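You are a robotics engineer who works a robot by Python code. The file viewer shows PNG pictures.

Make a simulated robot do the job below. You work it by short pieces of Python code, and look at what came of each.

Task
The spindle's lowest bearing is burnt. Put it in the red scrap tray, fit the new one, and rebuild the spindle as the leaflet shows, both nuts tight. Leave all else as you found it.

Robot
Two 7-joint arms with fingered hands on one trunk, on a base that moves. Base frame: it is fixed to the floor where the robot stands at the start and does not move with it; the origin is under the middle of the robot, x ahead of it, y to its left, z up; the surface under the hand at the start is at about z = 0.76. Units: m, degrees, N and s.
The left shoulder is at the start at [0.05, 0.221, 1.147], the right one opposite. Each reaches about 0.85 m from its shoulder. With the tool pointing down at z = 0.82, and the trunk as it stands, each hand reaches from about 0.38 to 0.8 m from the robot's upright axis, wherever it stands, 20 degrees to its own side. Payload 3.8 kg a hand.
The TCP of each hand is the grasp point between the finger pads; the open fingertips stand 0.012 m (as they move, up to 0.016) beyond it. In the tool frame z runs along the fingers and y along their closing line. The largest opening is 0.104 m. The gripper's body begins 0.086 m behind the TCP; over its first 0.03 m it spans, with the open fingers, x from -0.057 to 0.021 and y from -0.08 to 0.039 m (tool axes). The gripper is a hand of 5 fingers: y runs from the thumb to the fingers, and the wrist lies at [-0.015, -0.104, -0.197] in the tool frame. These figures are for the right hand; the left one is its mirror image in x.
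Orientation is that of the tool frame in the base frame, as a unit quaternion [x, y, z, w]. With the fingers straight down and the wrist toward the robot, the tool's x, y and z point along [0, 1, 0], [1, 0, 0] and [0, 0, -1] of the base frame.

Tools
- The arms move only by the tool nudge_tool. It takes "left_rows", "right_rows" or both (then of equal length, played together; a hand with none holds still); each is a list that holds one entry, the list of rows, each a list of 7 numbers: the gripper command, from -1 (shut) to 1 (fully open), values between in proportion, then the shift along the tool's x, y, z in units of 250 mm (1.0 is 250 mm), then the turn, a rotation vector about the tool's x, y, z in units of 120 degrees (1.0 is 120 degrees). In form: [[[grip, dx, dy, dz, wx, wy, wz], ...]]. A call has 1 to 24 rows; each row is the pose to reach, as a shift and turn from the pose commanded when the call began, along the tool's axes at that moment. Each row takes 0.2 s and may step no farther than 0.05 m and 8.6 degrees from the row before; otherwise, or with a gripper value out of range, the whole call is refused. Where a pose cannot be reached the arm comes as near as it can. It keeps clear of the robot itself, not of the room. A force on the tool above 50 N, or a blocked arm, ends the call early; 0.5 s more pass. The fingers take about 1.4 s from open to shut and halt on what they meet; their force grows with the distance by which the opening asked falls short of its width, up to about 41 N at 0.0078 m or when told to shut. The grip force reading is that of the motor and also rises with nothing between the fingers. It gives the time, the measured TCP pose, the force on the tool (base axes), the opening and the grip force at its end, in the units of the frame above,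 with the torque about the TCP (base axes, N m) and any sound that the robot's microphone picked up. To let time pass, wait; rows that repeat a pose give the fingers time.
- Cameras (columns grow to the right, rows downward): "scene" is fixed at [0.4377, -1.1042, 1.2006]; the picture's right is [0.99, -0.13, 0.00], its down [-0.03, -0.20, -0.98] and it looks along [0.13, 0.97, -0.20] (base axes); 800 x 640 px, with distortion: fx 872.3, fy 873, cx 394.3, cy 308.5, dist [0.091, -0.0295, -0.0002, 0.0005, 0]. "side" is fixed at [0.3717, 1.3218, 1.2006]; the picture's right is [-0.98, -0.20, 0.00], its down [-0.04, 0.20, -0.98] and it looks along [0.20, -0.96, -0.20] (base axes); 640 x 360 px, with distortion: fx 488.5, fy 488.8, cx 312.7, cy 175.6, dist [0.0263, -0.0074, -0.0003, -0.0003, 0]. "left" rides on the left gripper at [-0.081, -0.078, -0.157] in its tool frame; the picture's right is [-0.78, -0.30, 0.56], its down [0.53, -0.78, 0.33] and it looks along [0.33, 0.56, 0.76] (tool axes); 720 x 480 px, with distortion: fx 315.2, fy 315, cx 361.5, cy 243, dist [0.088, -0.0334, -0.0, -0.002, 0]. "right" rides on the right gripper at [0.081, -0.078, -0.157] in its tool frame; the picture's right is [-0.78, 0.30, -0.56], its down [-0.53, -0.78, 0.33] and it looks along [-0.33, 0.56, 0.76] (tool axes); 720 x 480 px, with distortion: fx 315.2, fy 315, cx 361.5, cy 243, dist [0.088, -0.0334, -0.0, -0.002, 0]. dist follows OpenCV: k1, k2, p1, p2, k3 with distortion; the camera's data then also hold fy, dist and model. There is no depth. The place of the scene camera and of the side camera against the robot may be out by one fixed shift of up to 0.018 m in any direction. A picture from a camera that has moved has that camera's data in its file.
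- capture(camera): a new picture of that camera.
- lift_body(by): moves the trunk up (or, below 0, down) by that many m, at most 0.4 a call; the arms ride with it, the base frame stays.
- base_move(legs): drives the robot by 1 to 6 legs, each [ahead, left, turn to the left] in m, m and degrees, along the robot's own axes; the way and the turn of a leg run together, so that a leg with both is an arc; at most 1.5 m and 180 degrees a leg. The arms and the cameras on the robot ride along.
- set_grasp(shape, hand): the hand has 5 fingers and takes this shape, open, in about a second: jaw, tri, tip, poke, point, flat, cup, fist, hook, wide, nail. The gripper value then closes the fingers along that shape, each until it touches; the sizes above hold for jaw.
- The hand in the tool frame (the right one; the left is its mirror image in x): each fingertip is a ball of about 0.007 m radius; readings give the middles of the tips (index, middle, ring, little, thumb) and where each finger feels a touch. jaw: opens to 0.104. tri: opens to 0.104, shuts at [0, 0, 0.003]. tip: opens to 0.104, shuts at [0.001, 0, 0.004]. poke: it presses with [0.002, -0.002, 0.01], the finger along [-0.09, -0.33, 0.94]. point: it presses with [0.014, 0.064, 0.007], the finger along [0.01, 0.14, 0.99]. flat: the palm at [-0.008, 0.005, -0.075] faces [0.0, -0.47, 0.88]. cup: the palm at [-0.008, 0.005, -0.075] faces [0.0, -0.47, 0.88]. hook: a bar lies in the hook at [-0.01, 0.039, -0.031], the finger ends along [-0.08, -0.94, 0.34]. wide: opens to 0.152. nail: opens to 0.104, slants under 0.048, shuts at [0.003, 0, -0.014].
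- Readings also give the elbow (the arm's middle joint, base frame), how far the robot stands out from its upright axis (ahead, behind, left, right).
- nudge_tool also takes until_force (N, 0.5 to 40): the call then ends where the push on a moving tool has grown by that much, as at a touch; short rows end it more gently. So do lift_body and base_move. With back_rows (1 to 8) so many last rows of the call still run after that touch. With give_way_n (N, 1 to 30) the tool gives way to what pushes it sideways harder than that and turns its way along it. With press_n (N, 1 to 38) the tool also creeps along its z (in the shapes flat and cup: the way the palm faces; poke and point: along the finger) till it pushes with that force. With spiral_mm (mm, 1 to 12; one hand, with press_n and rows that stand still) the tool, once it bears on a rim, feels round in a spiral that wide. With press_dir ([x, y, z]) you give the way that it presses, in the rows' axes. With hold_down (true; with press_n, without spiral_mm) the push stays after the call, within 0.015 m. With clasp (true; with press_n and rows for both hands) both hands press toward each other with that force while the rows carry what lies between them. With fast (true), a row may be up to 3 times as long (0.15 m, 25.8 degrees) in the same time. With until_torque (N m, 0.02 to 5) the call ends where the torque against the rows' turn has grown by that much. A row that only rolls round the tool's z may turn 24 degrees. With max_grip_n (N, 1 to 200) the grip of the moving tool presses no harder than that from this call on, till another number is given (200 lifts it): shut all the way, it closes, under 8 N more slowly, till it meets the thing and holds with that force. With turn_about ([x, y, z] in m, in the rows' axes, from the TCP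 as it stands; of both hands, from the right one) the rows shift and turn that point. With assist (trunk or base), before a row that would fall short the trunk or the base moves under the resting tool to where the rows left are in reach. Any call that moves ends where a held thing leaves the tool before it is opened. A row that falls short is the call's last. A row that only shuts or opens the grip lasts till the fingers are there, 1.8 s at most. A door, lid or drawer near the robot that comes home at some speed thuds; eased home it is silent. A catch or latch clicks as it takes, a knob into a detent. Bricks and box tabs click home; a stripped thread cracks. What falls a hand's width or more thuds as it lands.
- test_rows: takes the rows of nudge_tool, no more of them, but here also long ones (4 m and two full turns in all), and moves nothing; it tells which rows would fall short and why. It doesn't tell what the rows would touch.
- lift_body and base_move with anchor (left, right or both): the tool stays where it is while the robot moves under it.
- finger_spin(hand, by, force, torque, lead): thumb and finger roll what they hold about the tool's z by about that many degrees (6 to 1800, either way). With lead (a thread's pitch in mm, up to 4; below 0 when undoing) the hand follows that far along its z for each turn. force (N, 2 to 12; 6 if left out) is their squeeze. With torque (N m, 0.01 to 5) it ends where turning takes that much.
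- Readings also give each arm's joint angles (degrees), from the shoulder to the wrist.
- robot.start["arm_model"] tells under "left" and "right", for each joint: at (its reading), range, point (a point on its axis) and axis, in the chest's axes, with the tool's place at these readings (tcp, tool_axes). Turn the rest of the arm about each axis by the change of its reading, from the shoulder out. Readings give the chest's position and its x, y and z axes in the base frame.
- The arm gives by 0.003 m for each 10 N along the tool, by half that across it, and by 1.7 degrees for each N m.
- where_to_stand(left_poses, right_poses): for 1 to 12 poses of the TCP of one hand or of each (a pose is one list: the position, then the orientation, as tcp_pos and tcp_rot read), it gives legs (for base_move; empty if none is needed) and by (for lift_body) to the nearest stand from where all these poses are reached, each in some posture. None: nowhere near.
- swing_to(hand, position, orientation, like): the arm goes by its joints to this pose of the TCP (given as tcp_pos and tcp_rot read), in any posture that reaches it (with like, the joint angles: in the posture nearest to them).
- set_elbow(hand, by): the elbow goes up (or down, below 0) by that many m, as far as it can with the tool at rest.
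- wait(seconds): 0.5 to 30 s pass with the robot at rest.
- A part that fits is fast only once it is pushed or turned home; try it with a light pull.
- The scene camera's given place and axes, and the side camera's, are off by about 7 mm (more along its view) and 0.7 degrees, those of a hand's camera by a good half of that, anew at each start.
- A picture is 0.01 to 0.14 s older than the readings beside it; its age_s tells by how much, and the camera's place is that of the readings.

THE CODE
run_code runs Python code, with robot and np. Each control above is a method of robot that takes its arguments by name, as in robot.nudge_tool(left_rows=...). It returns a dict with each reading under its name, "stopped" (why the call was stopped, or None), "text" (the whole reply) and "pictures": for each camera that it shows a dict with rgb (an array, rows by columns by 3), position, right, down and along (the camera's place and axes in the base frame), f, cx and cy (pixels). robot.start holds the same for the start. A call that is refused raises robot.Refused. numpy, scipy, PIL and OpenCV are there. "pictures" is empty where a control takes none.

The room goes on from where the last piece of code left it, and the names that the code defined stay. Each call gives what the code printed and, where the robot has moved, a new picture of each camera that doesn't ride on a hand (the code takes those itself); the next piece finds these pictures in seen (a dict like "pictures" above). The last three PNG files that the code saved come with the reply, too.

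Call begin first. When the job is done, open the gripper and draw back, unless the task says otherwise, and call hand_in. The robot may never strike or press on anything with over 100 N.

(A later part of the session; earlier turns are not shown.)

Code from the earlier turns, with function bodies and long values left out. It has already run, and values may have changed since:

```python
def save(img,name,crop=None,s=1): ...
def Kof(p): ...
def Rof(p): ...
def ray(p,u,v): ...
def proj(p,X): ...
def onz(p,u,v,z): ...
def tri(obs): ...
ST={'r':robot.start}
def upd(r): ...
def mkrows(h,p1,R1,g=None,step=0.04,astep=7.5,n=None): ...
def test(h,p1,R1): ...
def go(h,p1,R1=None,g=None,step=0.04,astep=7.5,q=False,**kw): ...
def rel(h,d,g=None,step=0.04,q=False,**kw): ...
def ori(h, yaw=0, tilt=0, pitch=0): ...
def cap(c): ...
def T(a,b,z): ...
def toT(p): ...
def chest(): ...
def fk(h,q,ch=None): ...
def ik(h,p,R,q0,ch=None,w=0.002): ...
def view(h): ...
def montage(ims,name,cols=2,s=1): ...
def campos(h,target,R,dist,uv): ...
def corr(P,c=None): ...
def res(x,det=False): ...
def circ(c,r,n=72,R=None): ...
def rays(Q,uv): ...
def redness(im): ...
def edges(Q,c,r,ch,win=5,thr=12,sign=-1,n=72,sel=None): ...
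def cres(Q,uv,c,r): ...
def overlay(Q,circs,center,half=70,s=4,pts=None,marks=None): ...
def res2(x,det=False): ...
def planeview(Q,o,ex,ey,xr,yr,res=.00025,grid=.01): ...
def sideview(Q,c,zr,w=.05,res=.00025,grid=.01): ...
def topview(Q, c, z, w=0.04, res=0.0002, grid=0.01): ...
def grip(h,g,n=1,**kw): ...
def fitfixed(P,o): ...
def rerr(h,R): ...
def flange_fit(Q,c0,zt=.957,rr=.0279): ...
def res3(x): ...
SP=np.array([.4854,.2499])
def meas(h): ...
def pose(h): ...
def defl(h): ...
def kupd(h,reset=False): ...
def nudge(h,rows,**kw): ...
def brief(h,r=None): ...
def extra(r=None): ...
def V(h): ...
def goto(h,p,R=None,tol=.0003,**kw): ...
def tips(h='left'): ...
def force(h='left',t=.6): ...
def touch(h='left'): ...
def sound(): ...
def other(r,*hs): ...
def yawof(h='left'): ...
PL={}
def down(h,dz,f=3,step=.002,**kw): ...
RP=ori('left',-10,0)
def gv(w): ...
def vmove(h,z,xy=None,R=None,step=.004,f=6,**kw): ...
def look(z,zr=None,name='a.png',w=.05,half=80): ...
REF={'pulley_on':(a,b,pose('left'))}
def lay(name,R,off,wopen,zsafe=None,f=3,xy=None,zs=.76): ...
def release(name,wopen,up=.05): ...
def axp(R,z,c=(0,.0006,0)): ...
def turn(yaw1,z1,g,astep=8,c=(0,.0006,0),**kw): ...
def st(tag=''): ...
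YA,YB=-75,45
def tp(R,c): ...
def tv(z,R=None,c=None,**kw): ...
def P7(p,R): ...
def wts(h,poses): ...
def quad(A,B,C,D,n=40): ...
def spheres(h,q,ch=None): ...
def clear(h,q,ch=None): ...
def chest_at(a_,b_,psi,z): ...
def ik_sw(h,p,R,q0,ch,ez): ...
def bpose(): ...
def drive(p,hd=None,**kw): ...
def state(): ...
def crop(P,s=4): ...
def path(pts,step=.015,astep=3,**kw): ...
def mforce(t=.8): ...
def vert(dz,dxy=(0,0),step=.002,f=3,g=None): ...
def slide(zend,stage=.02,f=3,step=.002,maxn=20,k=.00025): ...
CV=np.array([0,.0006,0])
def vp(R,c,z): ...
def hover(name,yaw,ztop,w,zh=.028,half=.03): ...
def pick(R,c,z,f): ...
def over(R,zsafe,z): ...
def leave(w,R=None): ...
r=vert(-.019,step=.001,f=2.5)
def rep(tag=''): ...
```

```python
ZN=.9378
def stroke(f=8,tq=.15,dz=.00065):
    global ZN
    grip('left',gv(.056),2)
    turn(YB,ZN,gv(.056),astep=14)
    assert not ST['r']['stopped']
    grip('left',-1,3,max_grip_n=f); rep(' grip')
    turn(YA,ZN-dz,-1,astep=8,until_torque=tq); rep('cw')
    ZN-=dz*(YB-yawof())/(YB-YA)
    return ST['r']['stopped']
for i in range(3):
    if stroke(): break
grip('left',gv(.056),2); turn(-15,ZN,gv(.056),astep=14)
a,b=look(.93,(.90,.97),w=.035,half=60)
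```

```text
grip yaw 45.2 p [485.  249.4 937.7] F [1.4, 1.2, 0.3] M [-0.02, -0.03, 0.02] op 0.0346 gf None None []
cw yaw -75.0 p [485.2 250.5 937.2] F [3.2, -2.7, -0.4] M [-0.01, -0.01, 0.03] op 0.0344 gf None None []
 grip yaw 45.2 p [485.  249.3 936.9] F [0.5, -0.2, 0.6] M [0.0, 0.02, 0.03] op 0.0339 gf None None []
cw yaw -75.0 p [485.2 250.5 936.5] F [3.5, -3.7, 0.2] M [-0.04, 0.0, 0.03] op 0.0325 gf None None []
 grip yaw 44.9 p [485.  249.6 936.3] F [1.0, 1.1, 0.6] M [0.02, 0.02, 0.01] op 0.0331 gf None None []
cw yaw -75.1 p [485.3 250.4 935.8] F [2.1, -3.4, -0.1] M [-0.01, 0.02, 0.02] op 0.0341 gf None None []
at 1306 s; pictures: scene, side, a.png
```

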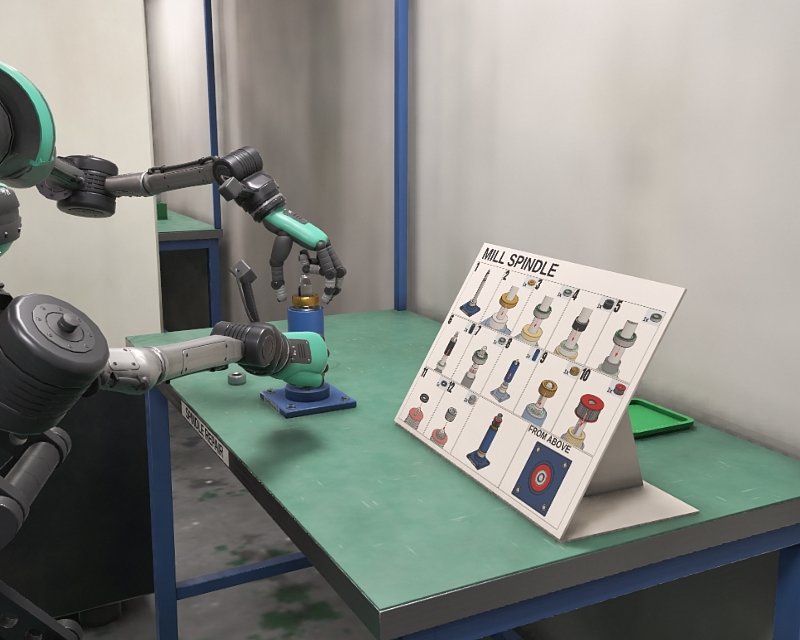

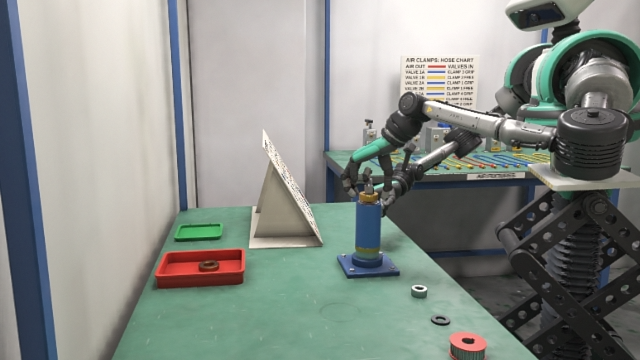

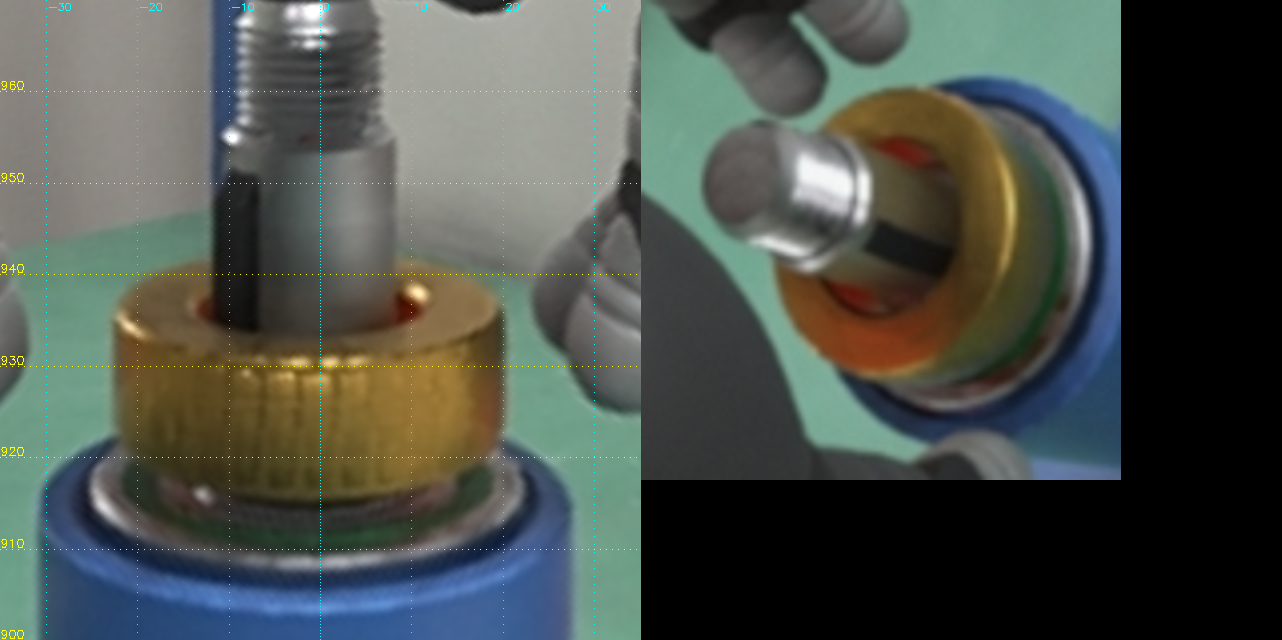

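```python
for i in range(7):
    s=stroke()
    if s or ST['r']['left_moment'][2]>.13: break
print(ZN)
a,b=look(.93,(.90,.97),w=.035,half=60)
```

```text
grip yaw 45.0 p [485.  249.5 935.8] F [0.4, -0.5, 0.6] M [-0.03, 0.04, 0.03] op 0.0364 gf None None []
cw yaw -75.0 p [485.3 250.5 935.2] F [2.8, -1.5, 0.3] M [0.04, 0.0, 0.04] op 0.034 gf None None []
 grip yaw 44.9 p [484.9 249.6 935.1] F [1.7, 2.0, 0.1] M [0.03, -0.03, 0.02] op 0.0337 gf None None []
cw yaw -75.1 p [485.3 250.5 934.5] F [2.1, -2.5, 0.9] M [0.0, 0.0, 0.06] op 0.0338 gf None None []
 grip yaw 45.1 p [484.9 249.5 934.5] F [1.4, 1.9, 0.9] M [-0.02, -0.01, 0.03] op 0.0342 gf None None []
cw yaw -74.9 p [485.3 250.5 933.9] F [3.4, -2.5, 0.5] M [-0.01, 0.02, 0.06] op 0.0339 gf None None []
 grip yaw 45.0 p [485.  249.5 933.8] F [0.9, 1.8, 1.0] M [-0.01, 0.01, 0.0] op 0.034 gf None None []
cw yaw -75.1 p [485.3 250.5 933.3] F [1.7, -2.7, 0.3] M [0.03, 0.0, 0.06] op 0.0338 gf None None []
 grip yaw 45.2 p [485.  249.5 933.3] F [1.8, -0.1, 0.0] M [-0.02, 0.02, 0.0] op 0.0353 gf None None []
cw yaw -75.0 p [485.2 250.5 932.6] F [-1.1, -3.4, 0.1] M [-0.01, -0.01, 0.06] op 0.0349 gf None None []
 grip yaw 45.1 p [485.  249.7 932.6] F [1.0, 1.5, -0.2] M [0.0, 0.0, 0.01] op 0.0354 gf None None []
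cw yaw -75.3 p [485.3 250.4 932. ] F [3.6, -0.6, 0.3] M [-0.01, -0.01, 0.05] op 0.0361 gf None None []
 grip yaw 45.1 p [484.9 249.5 932.2] F [2.3, 0.9, 0.5] M [0.02, -0.01, 0.0] op 0.0357 gf None None []
cw yaw -75.1 p [485.2 250.4 931.2] F [4.2, -1.9, 0.5] M [-0.01, -0.01, 0.07] op 0.0358 gf None None []
0.9312965532526908
at 1371 s; pictures: scene, side, a.png
```

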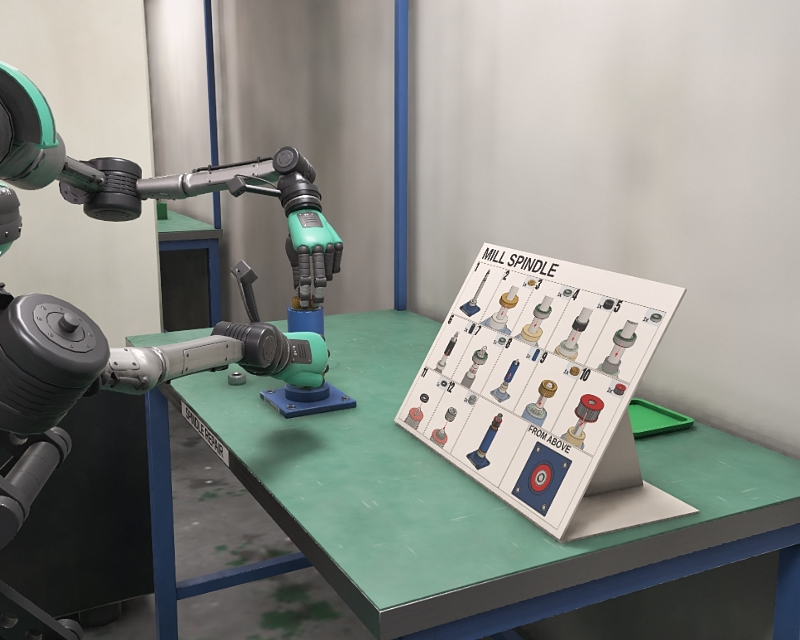

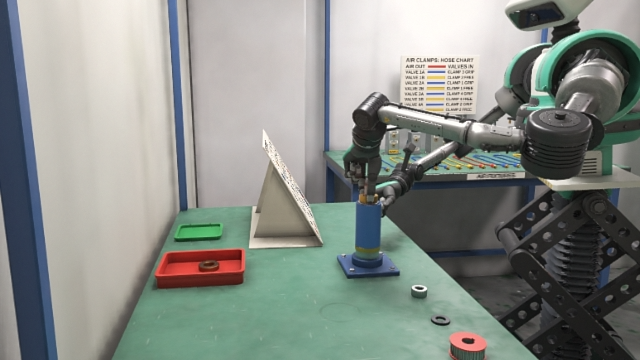

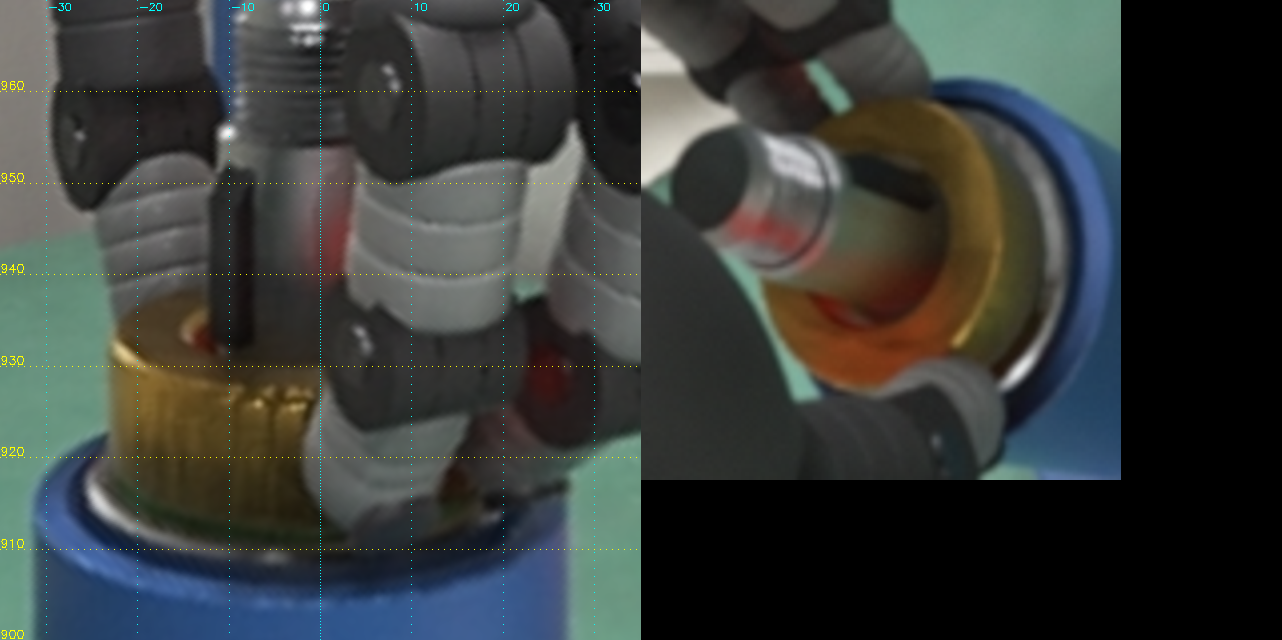

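```python
for i in range(4):
    s=stroke(dz=.0005)
    if s or ST['r']['left_moment'][2]>.13: break
print(ZN)
a,b=look(.93,(.90,.97),w=.035,half=60)
```

```text
grip yaw 45.2 p [485.  249.6 931.2] F [-0.1, 1.6, 0.7] M [0.03, -0.04, 0.0] op 0.0342 gf None None []
cw yaw -75.0 p [485.3 250.5 930.8] F [1.7, -1.5, 0.1] M [-0.05, -0.03, 0.18] op 0.0353 gf None None []
0.9307966143894133
at 1381 s; pictures: scene, side, a.png
```

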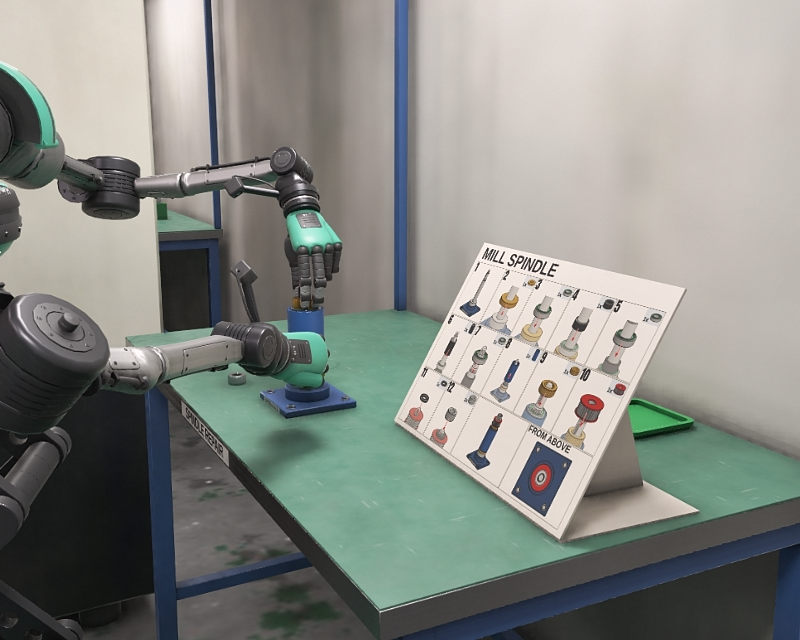

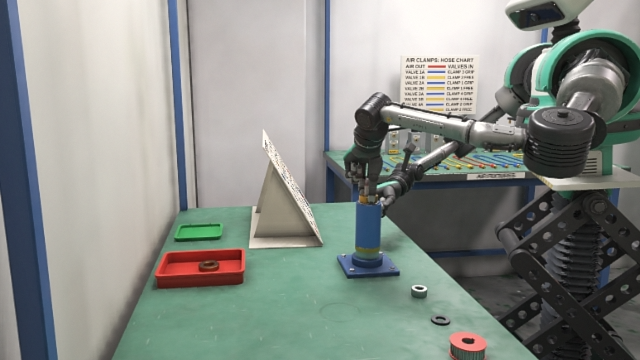

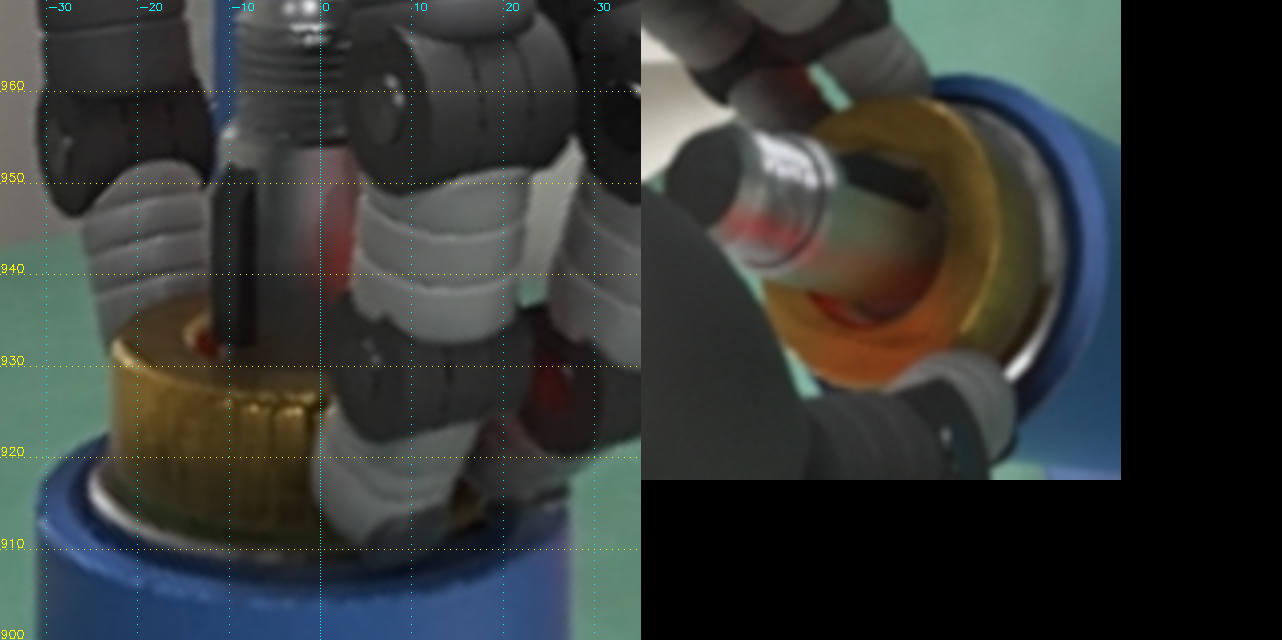

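```python
grip('left',gv(.056),2)
turn(30,.930,gv(.056),astep=14)
grip('left',-1,3,max_grip_n=25); rep(' grip'); print(touch())
LOG=[]
y=30
for i in range(30):
    y-=2.5
    turn(y,.930,-1); r=ST['r']; LOG.append((y,r['left_moment'][2])); print(round(yawof(),1),r['left_moment'],r['left_force'],r['left_opening'],sound())
    if r['left_moment'][2]>.5 or r['stopped'] or sound(): break
print(touch())
a,b=look(.93,(.90,.97),w=.035,half=60)
```

```text
grip yaw 30.1 p [484.8 249.6 929.9] F [1.0, 0.0, 0.4] M [0.05, -0.03, 0.0] op 0.032 gf None None []
left_touch: [[-0.0073, 0.0206, 0.0041], [0.0075, 0.0201, 0.0051], -, -, [0.0003, -0.0193, 0.0028]]
27.5 [-0.01, 0.0, 0.09] [-0.5, 1.8, 0.9] 0.0319 []
25.0 [0.0, -0.02, 0.21] [-1.6, 0.7, 1.2] 0.031 []
22.5 [0.02, -0.01, 0.19] [-1.3, 1.5, -0.2] 0.0306 []
20.0 [-0.02, 0.07, 0.21] [-2.5, 1.2, -0.3] 0.0303 []
17.5 [-0.01, 0.02, 0.28] [-2.6, 2.6, 0.3] 0.0303 []
15.0 [-0.01, 0.04, 0.3] [-2.2, 0.9, -0.2] 0.0301 []
12.5 [0.03, 0.03, 0.34] [-1.6, 3.3, 0.2] 0.0302 []
10.0 [0.04, -0.06, 0.38] [1.9, 3.7, -0.8] 0.0302 []
7.5 [0.04, -0.06, 0.38] [-0.1, 3.9, -0.3] 0.0302 []
5.0 [0.01, -0.04, 0.39] [0.8, 2.5, -0.8] 0.0301 []
2.5 [0.07, -0.03, 0.44] [0.0, 3.9, -0.7] 0.0301 []
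0.0 [0.01, 0.01, 0.63] [0.6, 2.9, 0.6] 0.0302 []
left_touch: [[-0.0069, 0.0201, 0.004], [0.0056, 0.0199, 0.0038], -, -, [-0.0012, -0.0198, 0.0035]]
at 1394 s; pictures: scene, side, a.png
```

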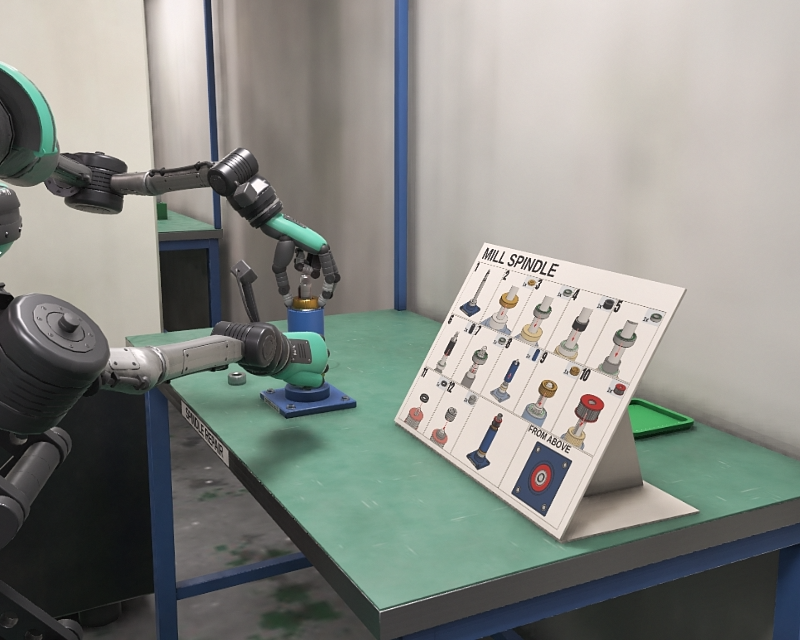

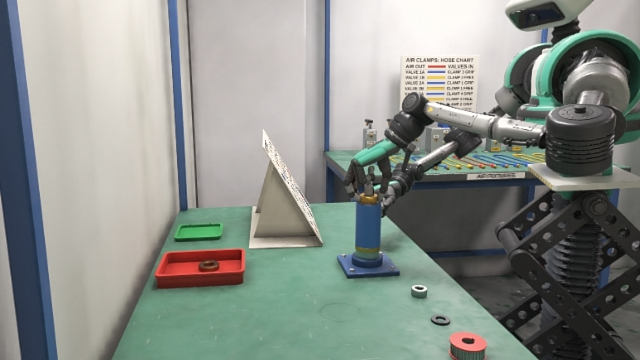

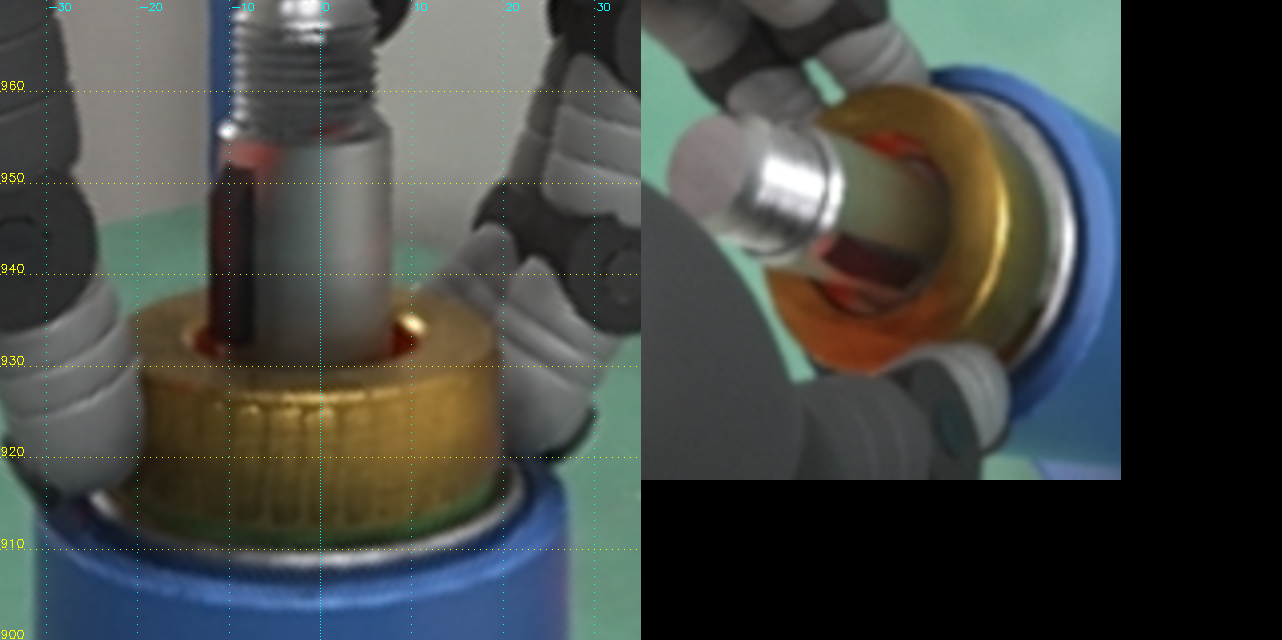

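```python
turn(-1.2,.930,-1); rep('confirm')
turn(2,.930,-1); rep('relax')
grip('left',gv(.056),2)
turn(-15,.931,gv(.056),astep=8)
print(type(REF['lock_tight']),len(REF['lock_tight']))
b=V('right'); rb=REF['lock_tight'][1]
print(rb['position'],b['position'],REF['lock_tight'][2])
montage([sideview(b,SP,(.90,.97),.035,.07/640,.01),sideview(rb,SP,(.90,.97),.035,.07/640,.01)],'a.png',2)
```

```text
confirm yaw -1.2 p [484.8 249.9 930. ] F [0.7, 3.6, -0.1] M [0.02, 0.03, 0.62] op 0.0302 gf None None []
relax yaw 2.0 p [484.7 250.  929.9] F [-1.0, 1.5, -0.5] M [0.02, -0.03, 0.44] op 0.0303 gf None None []
<class 'tuple'> 3
[0.3979 0.0391 1.006 ] [0.3992 0.0359 1.0045] (array([0.4853, 0.2506, 0.929 ]), Rotation.from_matrix(array([[ 0.6416,  0.767 ,  0.0013],
                            [ 0.767 , -0.6416, -0.    ],
                            [ 0.0008,  0.001 , -1.    ]])))
at 1398 s; pictures: scene, side, a.png
```

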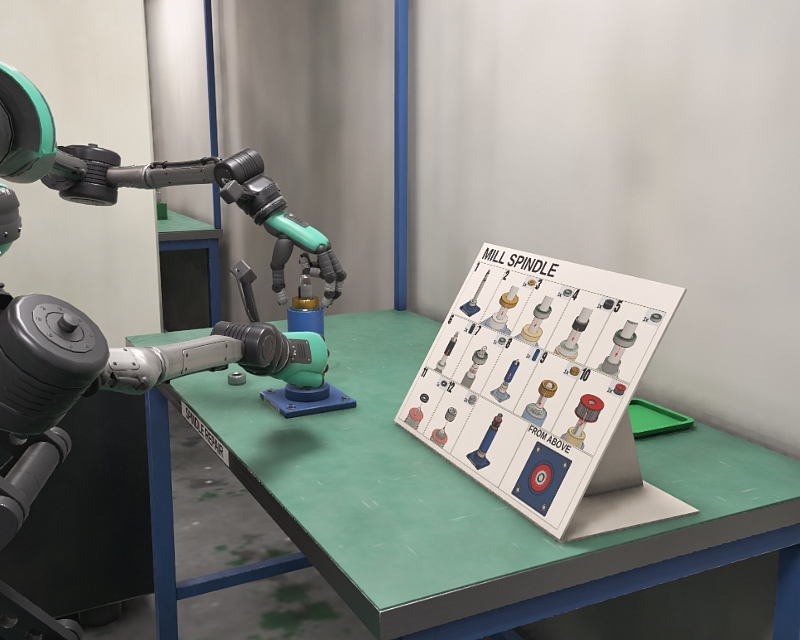

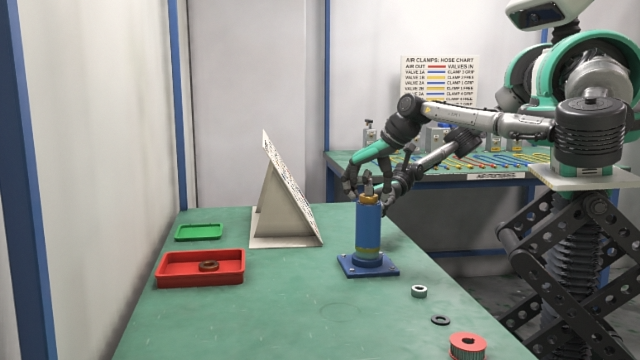

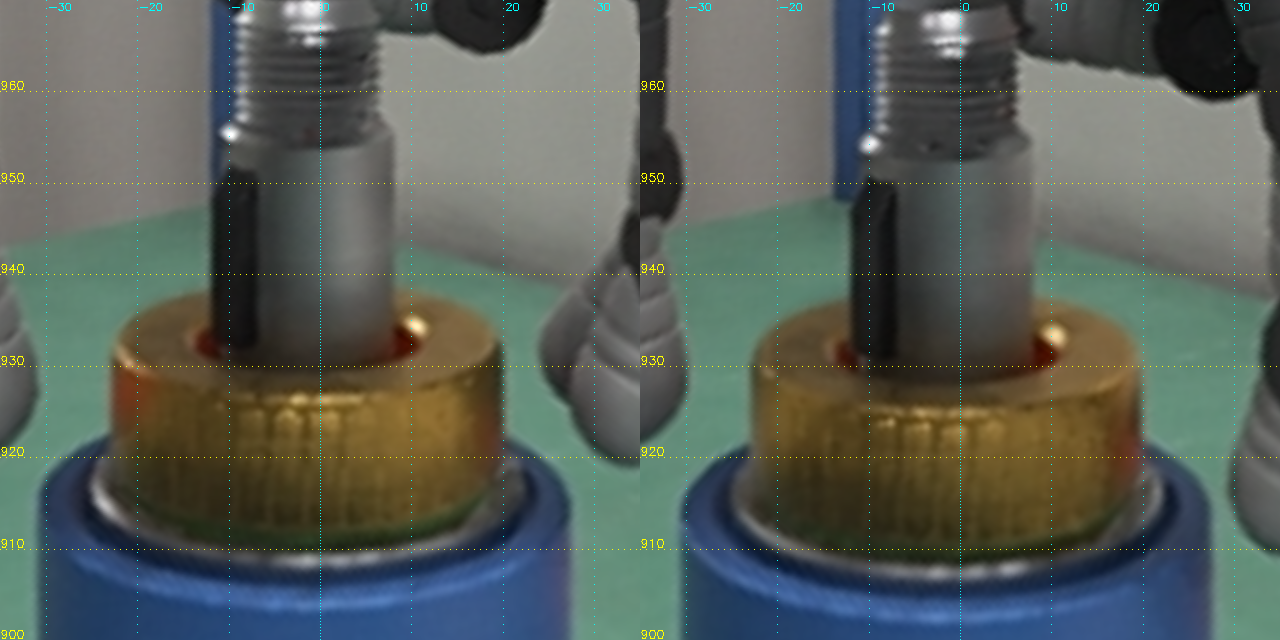

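```python
leave(.066)
print(ST['r']['left_joints'] if 'left_joints' in ST['r'] else list(ST['r'].keys()))
R,c=hover('pulley',10,.786,.076,zh=.03,half=.04)
print(c, PL['pulley'], CV)
```

```text
L t=1402 cmd [ 484.8  250.2 1005. ] meas [ 484.6  250.8 1005. ] F [-0.3, -0.2, -0.8] M [0.02, 0.04, 0.02] open 0.0655 gf 0.0 stop: None
['stopped', 'text', 'clock', 'left_tcp_pos', 'left_tcp_rot', 'left_force', 'left_moment', 'left_opening', 'left_grasp_force', 'left_shape', 'left_fingertips', 'left_joint angles', 'left_elbow', 'right_tcp_pos', 'right_tcp_rot', 'right_force', 'right_moment', 'right_opening', 'right_grasp_force', 'right_shape', 'right_fingertips', 'right_joint angles', 'right_elbow', "left joints allow a turn about the tool's z of", 'trunk travel left (down, up)', 'robot x, y, heading', 'stands out', 'chest position', 'chest axes', 'pictures']
L t=1409 cmd [294.4 582.4 846. ] meas [295.2 580.7 845.6] F [0.1, 0.8, -0.1] M [0.0, -0.01, 0.02] open 0.0763 gf 0.0 stop: None
L t=1411 cmd [294.3 582.3 815.9] meas [294.  582.  815.6] F [1.1, -0.5, -0.6] M [-0.02, 0.0, 0.0] open 0.0763 gf 0.1 stop: None
[0.295  0.5825] (array([0.2944, 0.5824, 0.7739]), Rotation.from_matrix(array([[-0.1705,  0.9854, -0.0013],
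                            [ 0.9854,  0.1705, -0.0015],
                            [-0.0013, -0.0015, -1.    ]]))) [0.     0.0006 0.    ]
at 1411 s; pictures: scene, side, c.png
```

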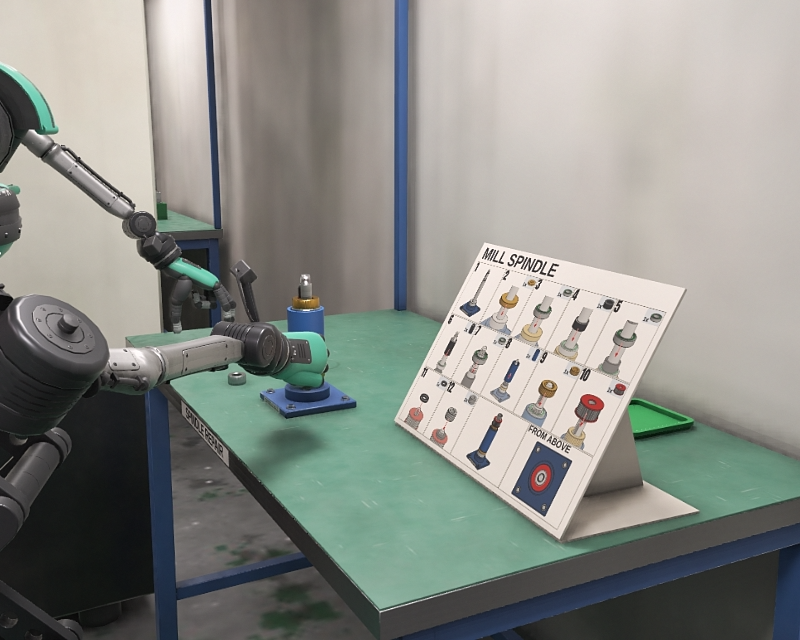

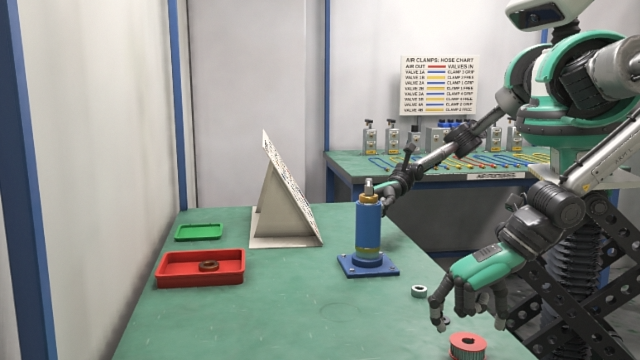

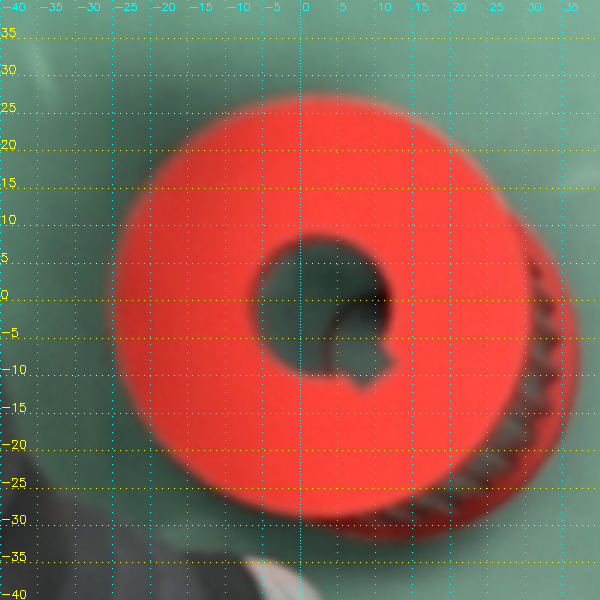

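```python
c=c+np.array([-.0008,-.0022])
pick(R,c,.7765,12)
a=V('left'); p=pose('left')[0]
save(topview(a,p[:2],p[2]+.0095,.04,.04/300,.005),'c.png')
print(ST['r']['left_joint angles'],touch())
```

```text
L t=1413 cmd [293.7 580.3 794.4] meas [294.1 580.8 794.2] F [0.3, -0.4, 0.8] M [0.0, 0.02, -0.01] open 0.0763 gf 0.1 stop: None
L t=1416 cmd [293.4 580.1 776.2] meas [292.4 579.7 774.7] F [-0.3, -0.4, -0.1] M [-0.04, 0.0, 0.0] open 0.0763 gf 0.0 stop: None
L t=1418 cmd [293.4 580.1 776.2] meas [292.3 579.9 774.6] F [-1.0, -0.5, 0.7] M [-0.02, 0.04, -0.03] open 0.0474 gf 12.2 stop: None
   | left_mean force: [0.29, 0.19, 0.08] | left_touch: [[-0.0075, 0.0257, 0.0038], [0.0058, 0.0251, 0.004], -, -, [-0.0014, -0.0286, 0.0032]] | right_mean force: [0.3, 0.17, 0.05]
L t=1420 cmd [293.5 580.2 791.1] meas [294.1 580.9 790.7] F [0.0, 0.2, -1.5] M [0.01, -0.01, 0.02] open 0.0474 gf 11.8 stop: None
   | left_touch: [[-0.0082, 0.026, 0.0035], [0.0053, 0.0254, 0.0035], -, -, [-0.0017, -0.0284, 0.0033]]
[58.7, 111.3, -101.3, 102.9, 105.1, -5.7, -11.9] left_touch: [[-0.0082, 0.026, 0.0035], [0.0053, 0.0254, 0.0035], -, -, [-0.0017, -0.0284, 0.0033]]
at 1420 s; pictures: scene, side, c.png
```

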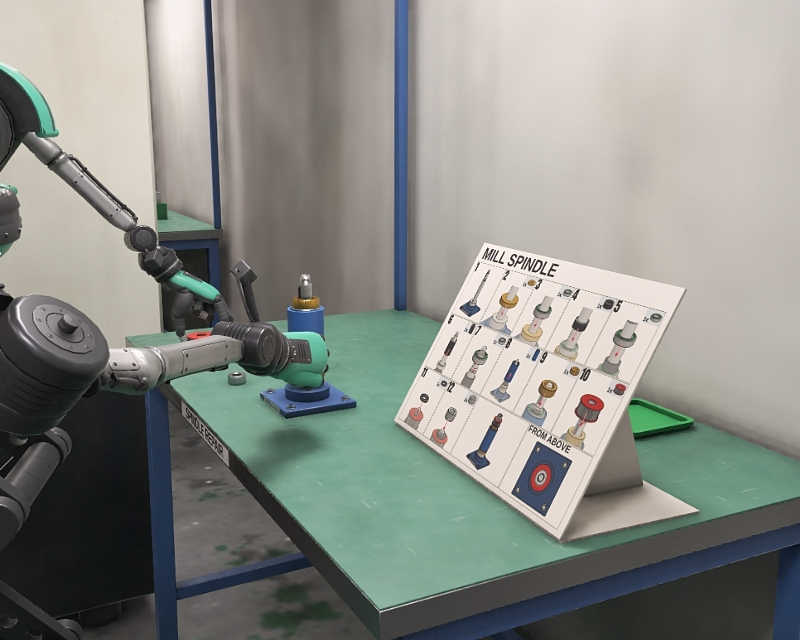

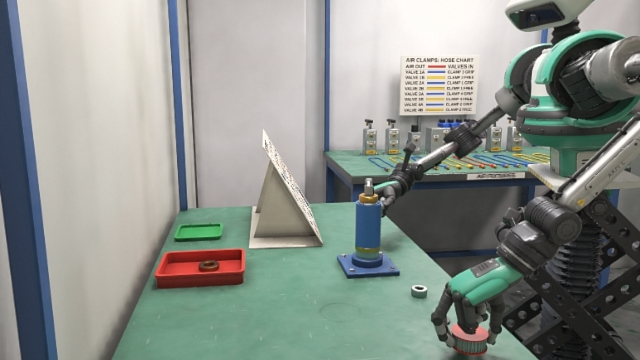

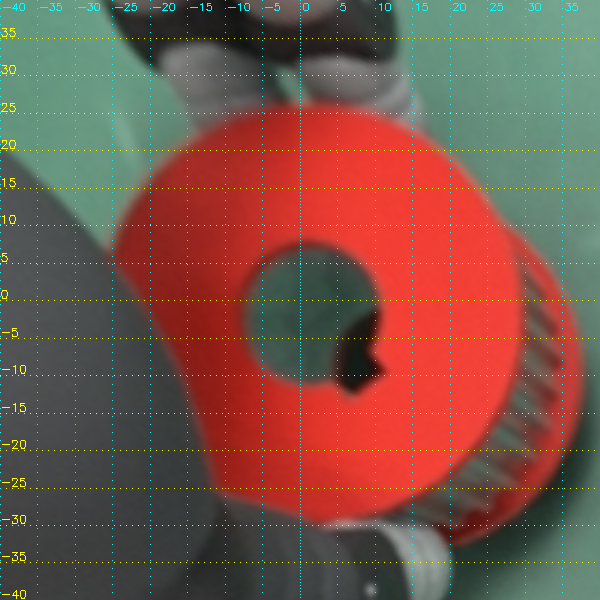

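```python
over(RP,1.02,.994)
print(ST['r']['left_joint angles'],touch(),yawof())
a,b=look(.975,(.93,1.01),w=.04,half=70)
p=pose('left')[0]
montage([topview(a,SP,p[2]+.0095,.03,.03/300,.005),topview(a,SP,.971,.03,.03/300,.005)],'c.png',2)
```

```text
L t=1429 cmd [484.9 249.9 994.2] meas [485.  249.5 995.1] F [-0.3, 0.0, -1.7] M [0.01, 0.0, -0.01] open 0.0473 gf 12.0 stop: None
   | left_touch: [[-0.0086, 0.0253, 0.0038], [0.0057, 0.0262, 0.0046], -, -, [-0.001, -0.0287, 0.0033]]
[43.2, 67.3, -30.6, 123.4, 59.0, -76.4, 34.1] left_touch: [[-0.0086, 0.0253, 0.0038], [0.0057, 0.0262, 0.0046], -, -, [-0.001, -0.0287, 0.0033]] -9.979988620332772
at 1429 s; pictures: scene, side, a.png, c.png
```

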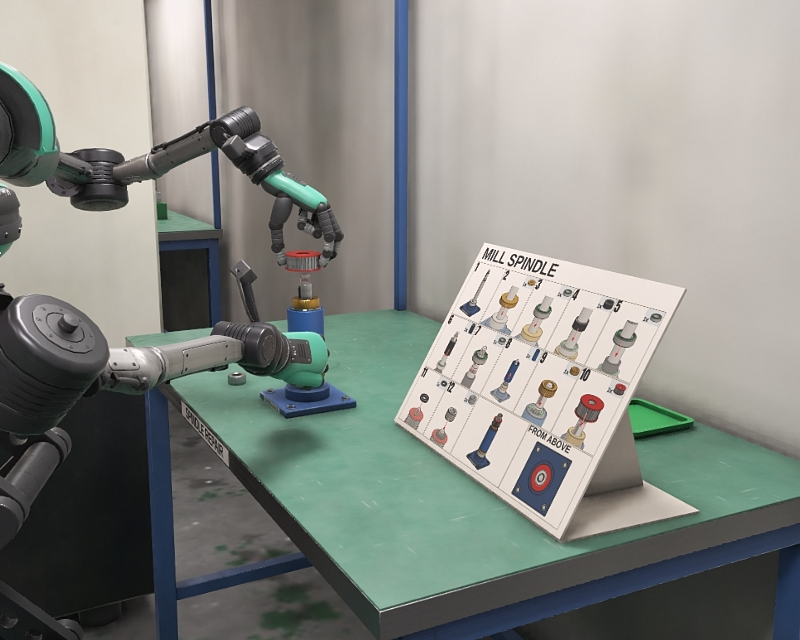

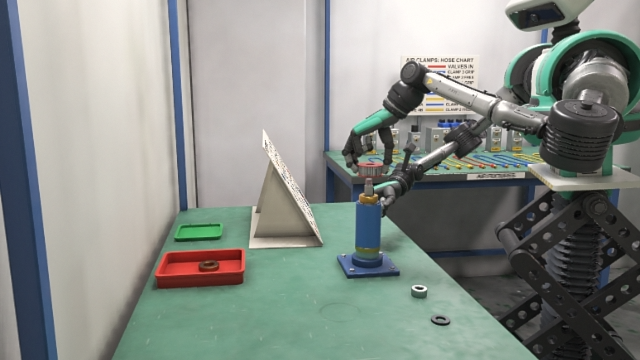

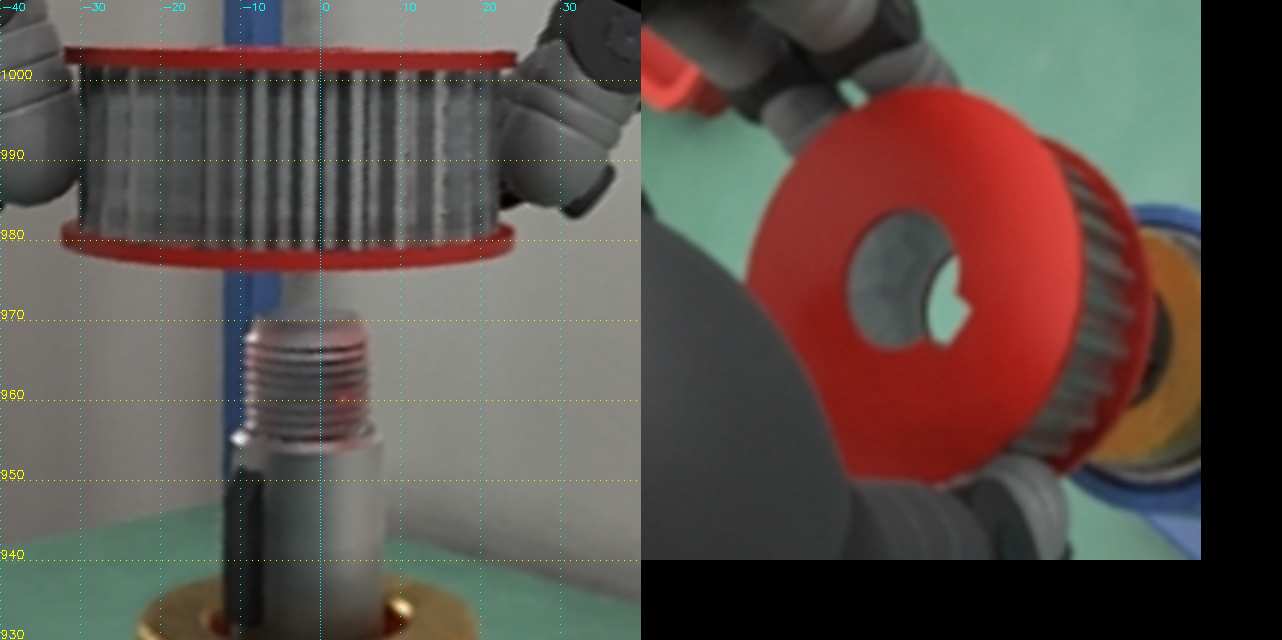

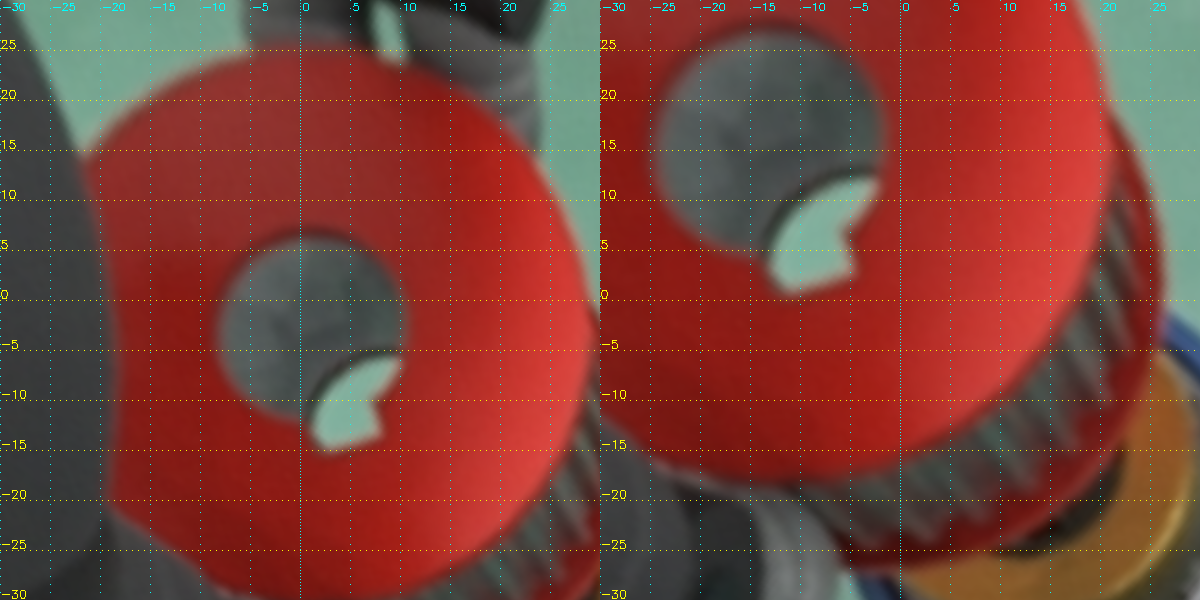

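```python
from PIL import Image, ImageDraw
def circ(im,cx,cy,r,half,col=(0,255,255)):
    im=Image.fromarray(np.asarray(im)) if not isinstance(im,Image.Image) else im
    s=im.size[0]/(2*half); d=ImageDraw.Draw(im)
    for t in np.arange(0,360,4):
        x=im.size[0]/2+(cx+r*np.cos(np.radians(t)))*s; y=im.size[1]/2-(cy+r*np.sin(np.radians(t)))*s
        d.ellipse([x-1,y-1,x+1,y+1],fill=col)
    return im
t1=topview(a,SP,.931,.035,.035/300,.005); print(type(t1))
t1=circ(t1,0,0,.0212,.035)
t2=circ(topview(a,SP,.916,.035,.035/300,.005),0,0,.029,.035); t2=circ(t2,0,0,.0235,.035)
montage([t1,t2] if isinstance(topview(a,SP,.931,.035,.035/30,.005),Image.Image) else [np.array(t1),np.array(t2)],'c.png',2)
```

```text
<class 'numpy.ndarray'>
at 1429 s; pictures: c.png
```

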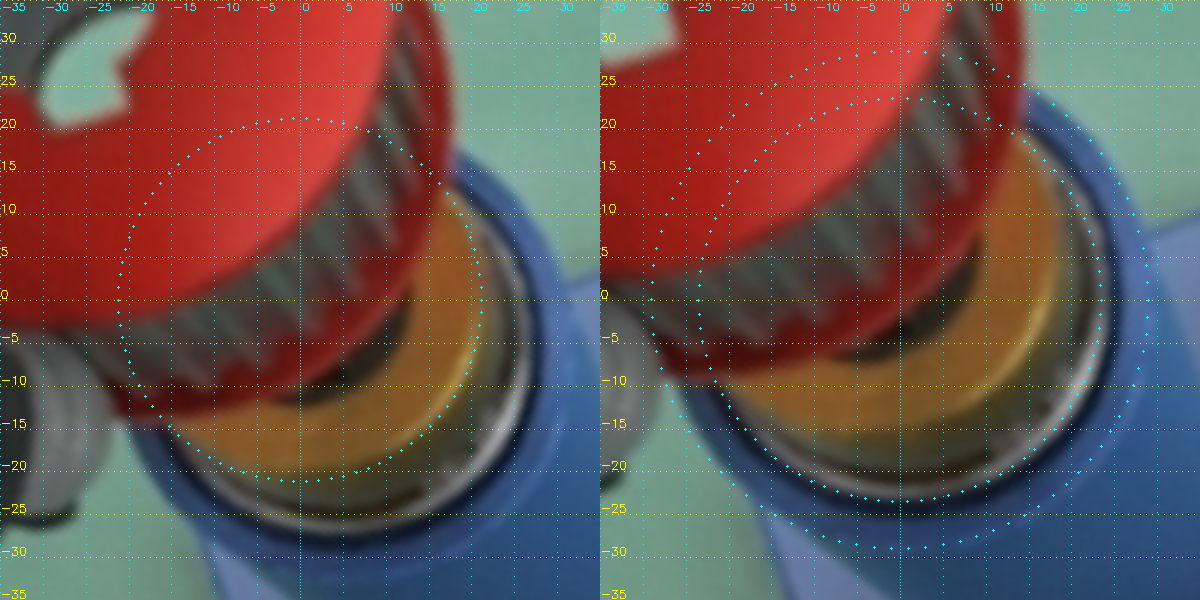

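```python
vert(0,(.0028,.0009),f=None)
print(slide(.975,stage=.01,f=2.5,step=.001))
a,b=look(.96,(.92,1.0),w=.04,half=70)
p=pose('left')[0]
t2=circ(topview(a,SP,.931,.035,.035/300,.005),0,0,.0212,.035)
montage([topview(a,SP,p[2]+.0095,.035,.035/300,.005),np.array(t2)],'c.png',2)
```

```text
z 994.8 F [-0.02 -0.3  -1.24] op 0.0473 left_touch: [[-0.0086, 0.0261, 0.0048], [0.0059, 0.0253, 0.0037], -, -, [-0.0013, -0.0288, 0.0038]]
  z 984.7 F [-0.13  0.   -1.55] op 0.0469 left_touch: [[-0.0089, 0.0259, 0.0042], [0.0066, 0.025, 0.0044], -, -, [-0.0006, -0.0283, 0.0027]]
  z 974.9 F [-0.11 -0.01 -1.46] op 0.0469 left_touch: [[-0.0084, 0.0262, 0.0034], [0.0062, 0.0252, 0.005], -, -, [-0.0011, -0.0281, 0.0031]]
end
at 1437 s; pictures: scene, side, a.png, c.png
```

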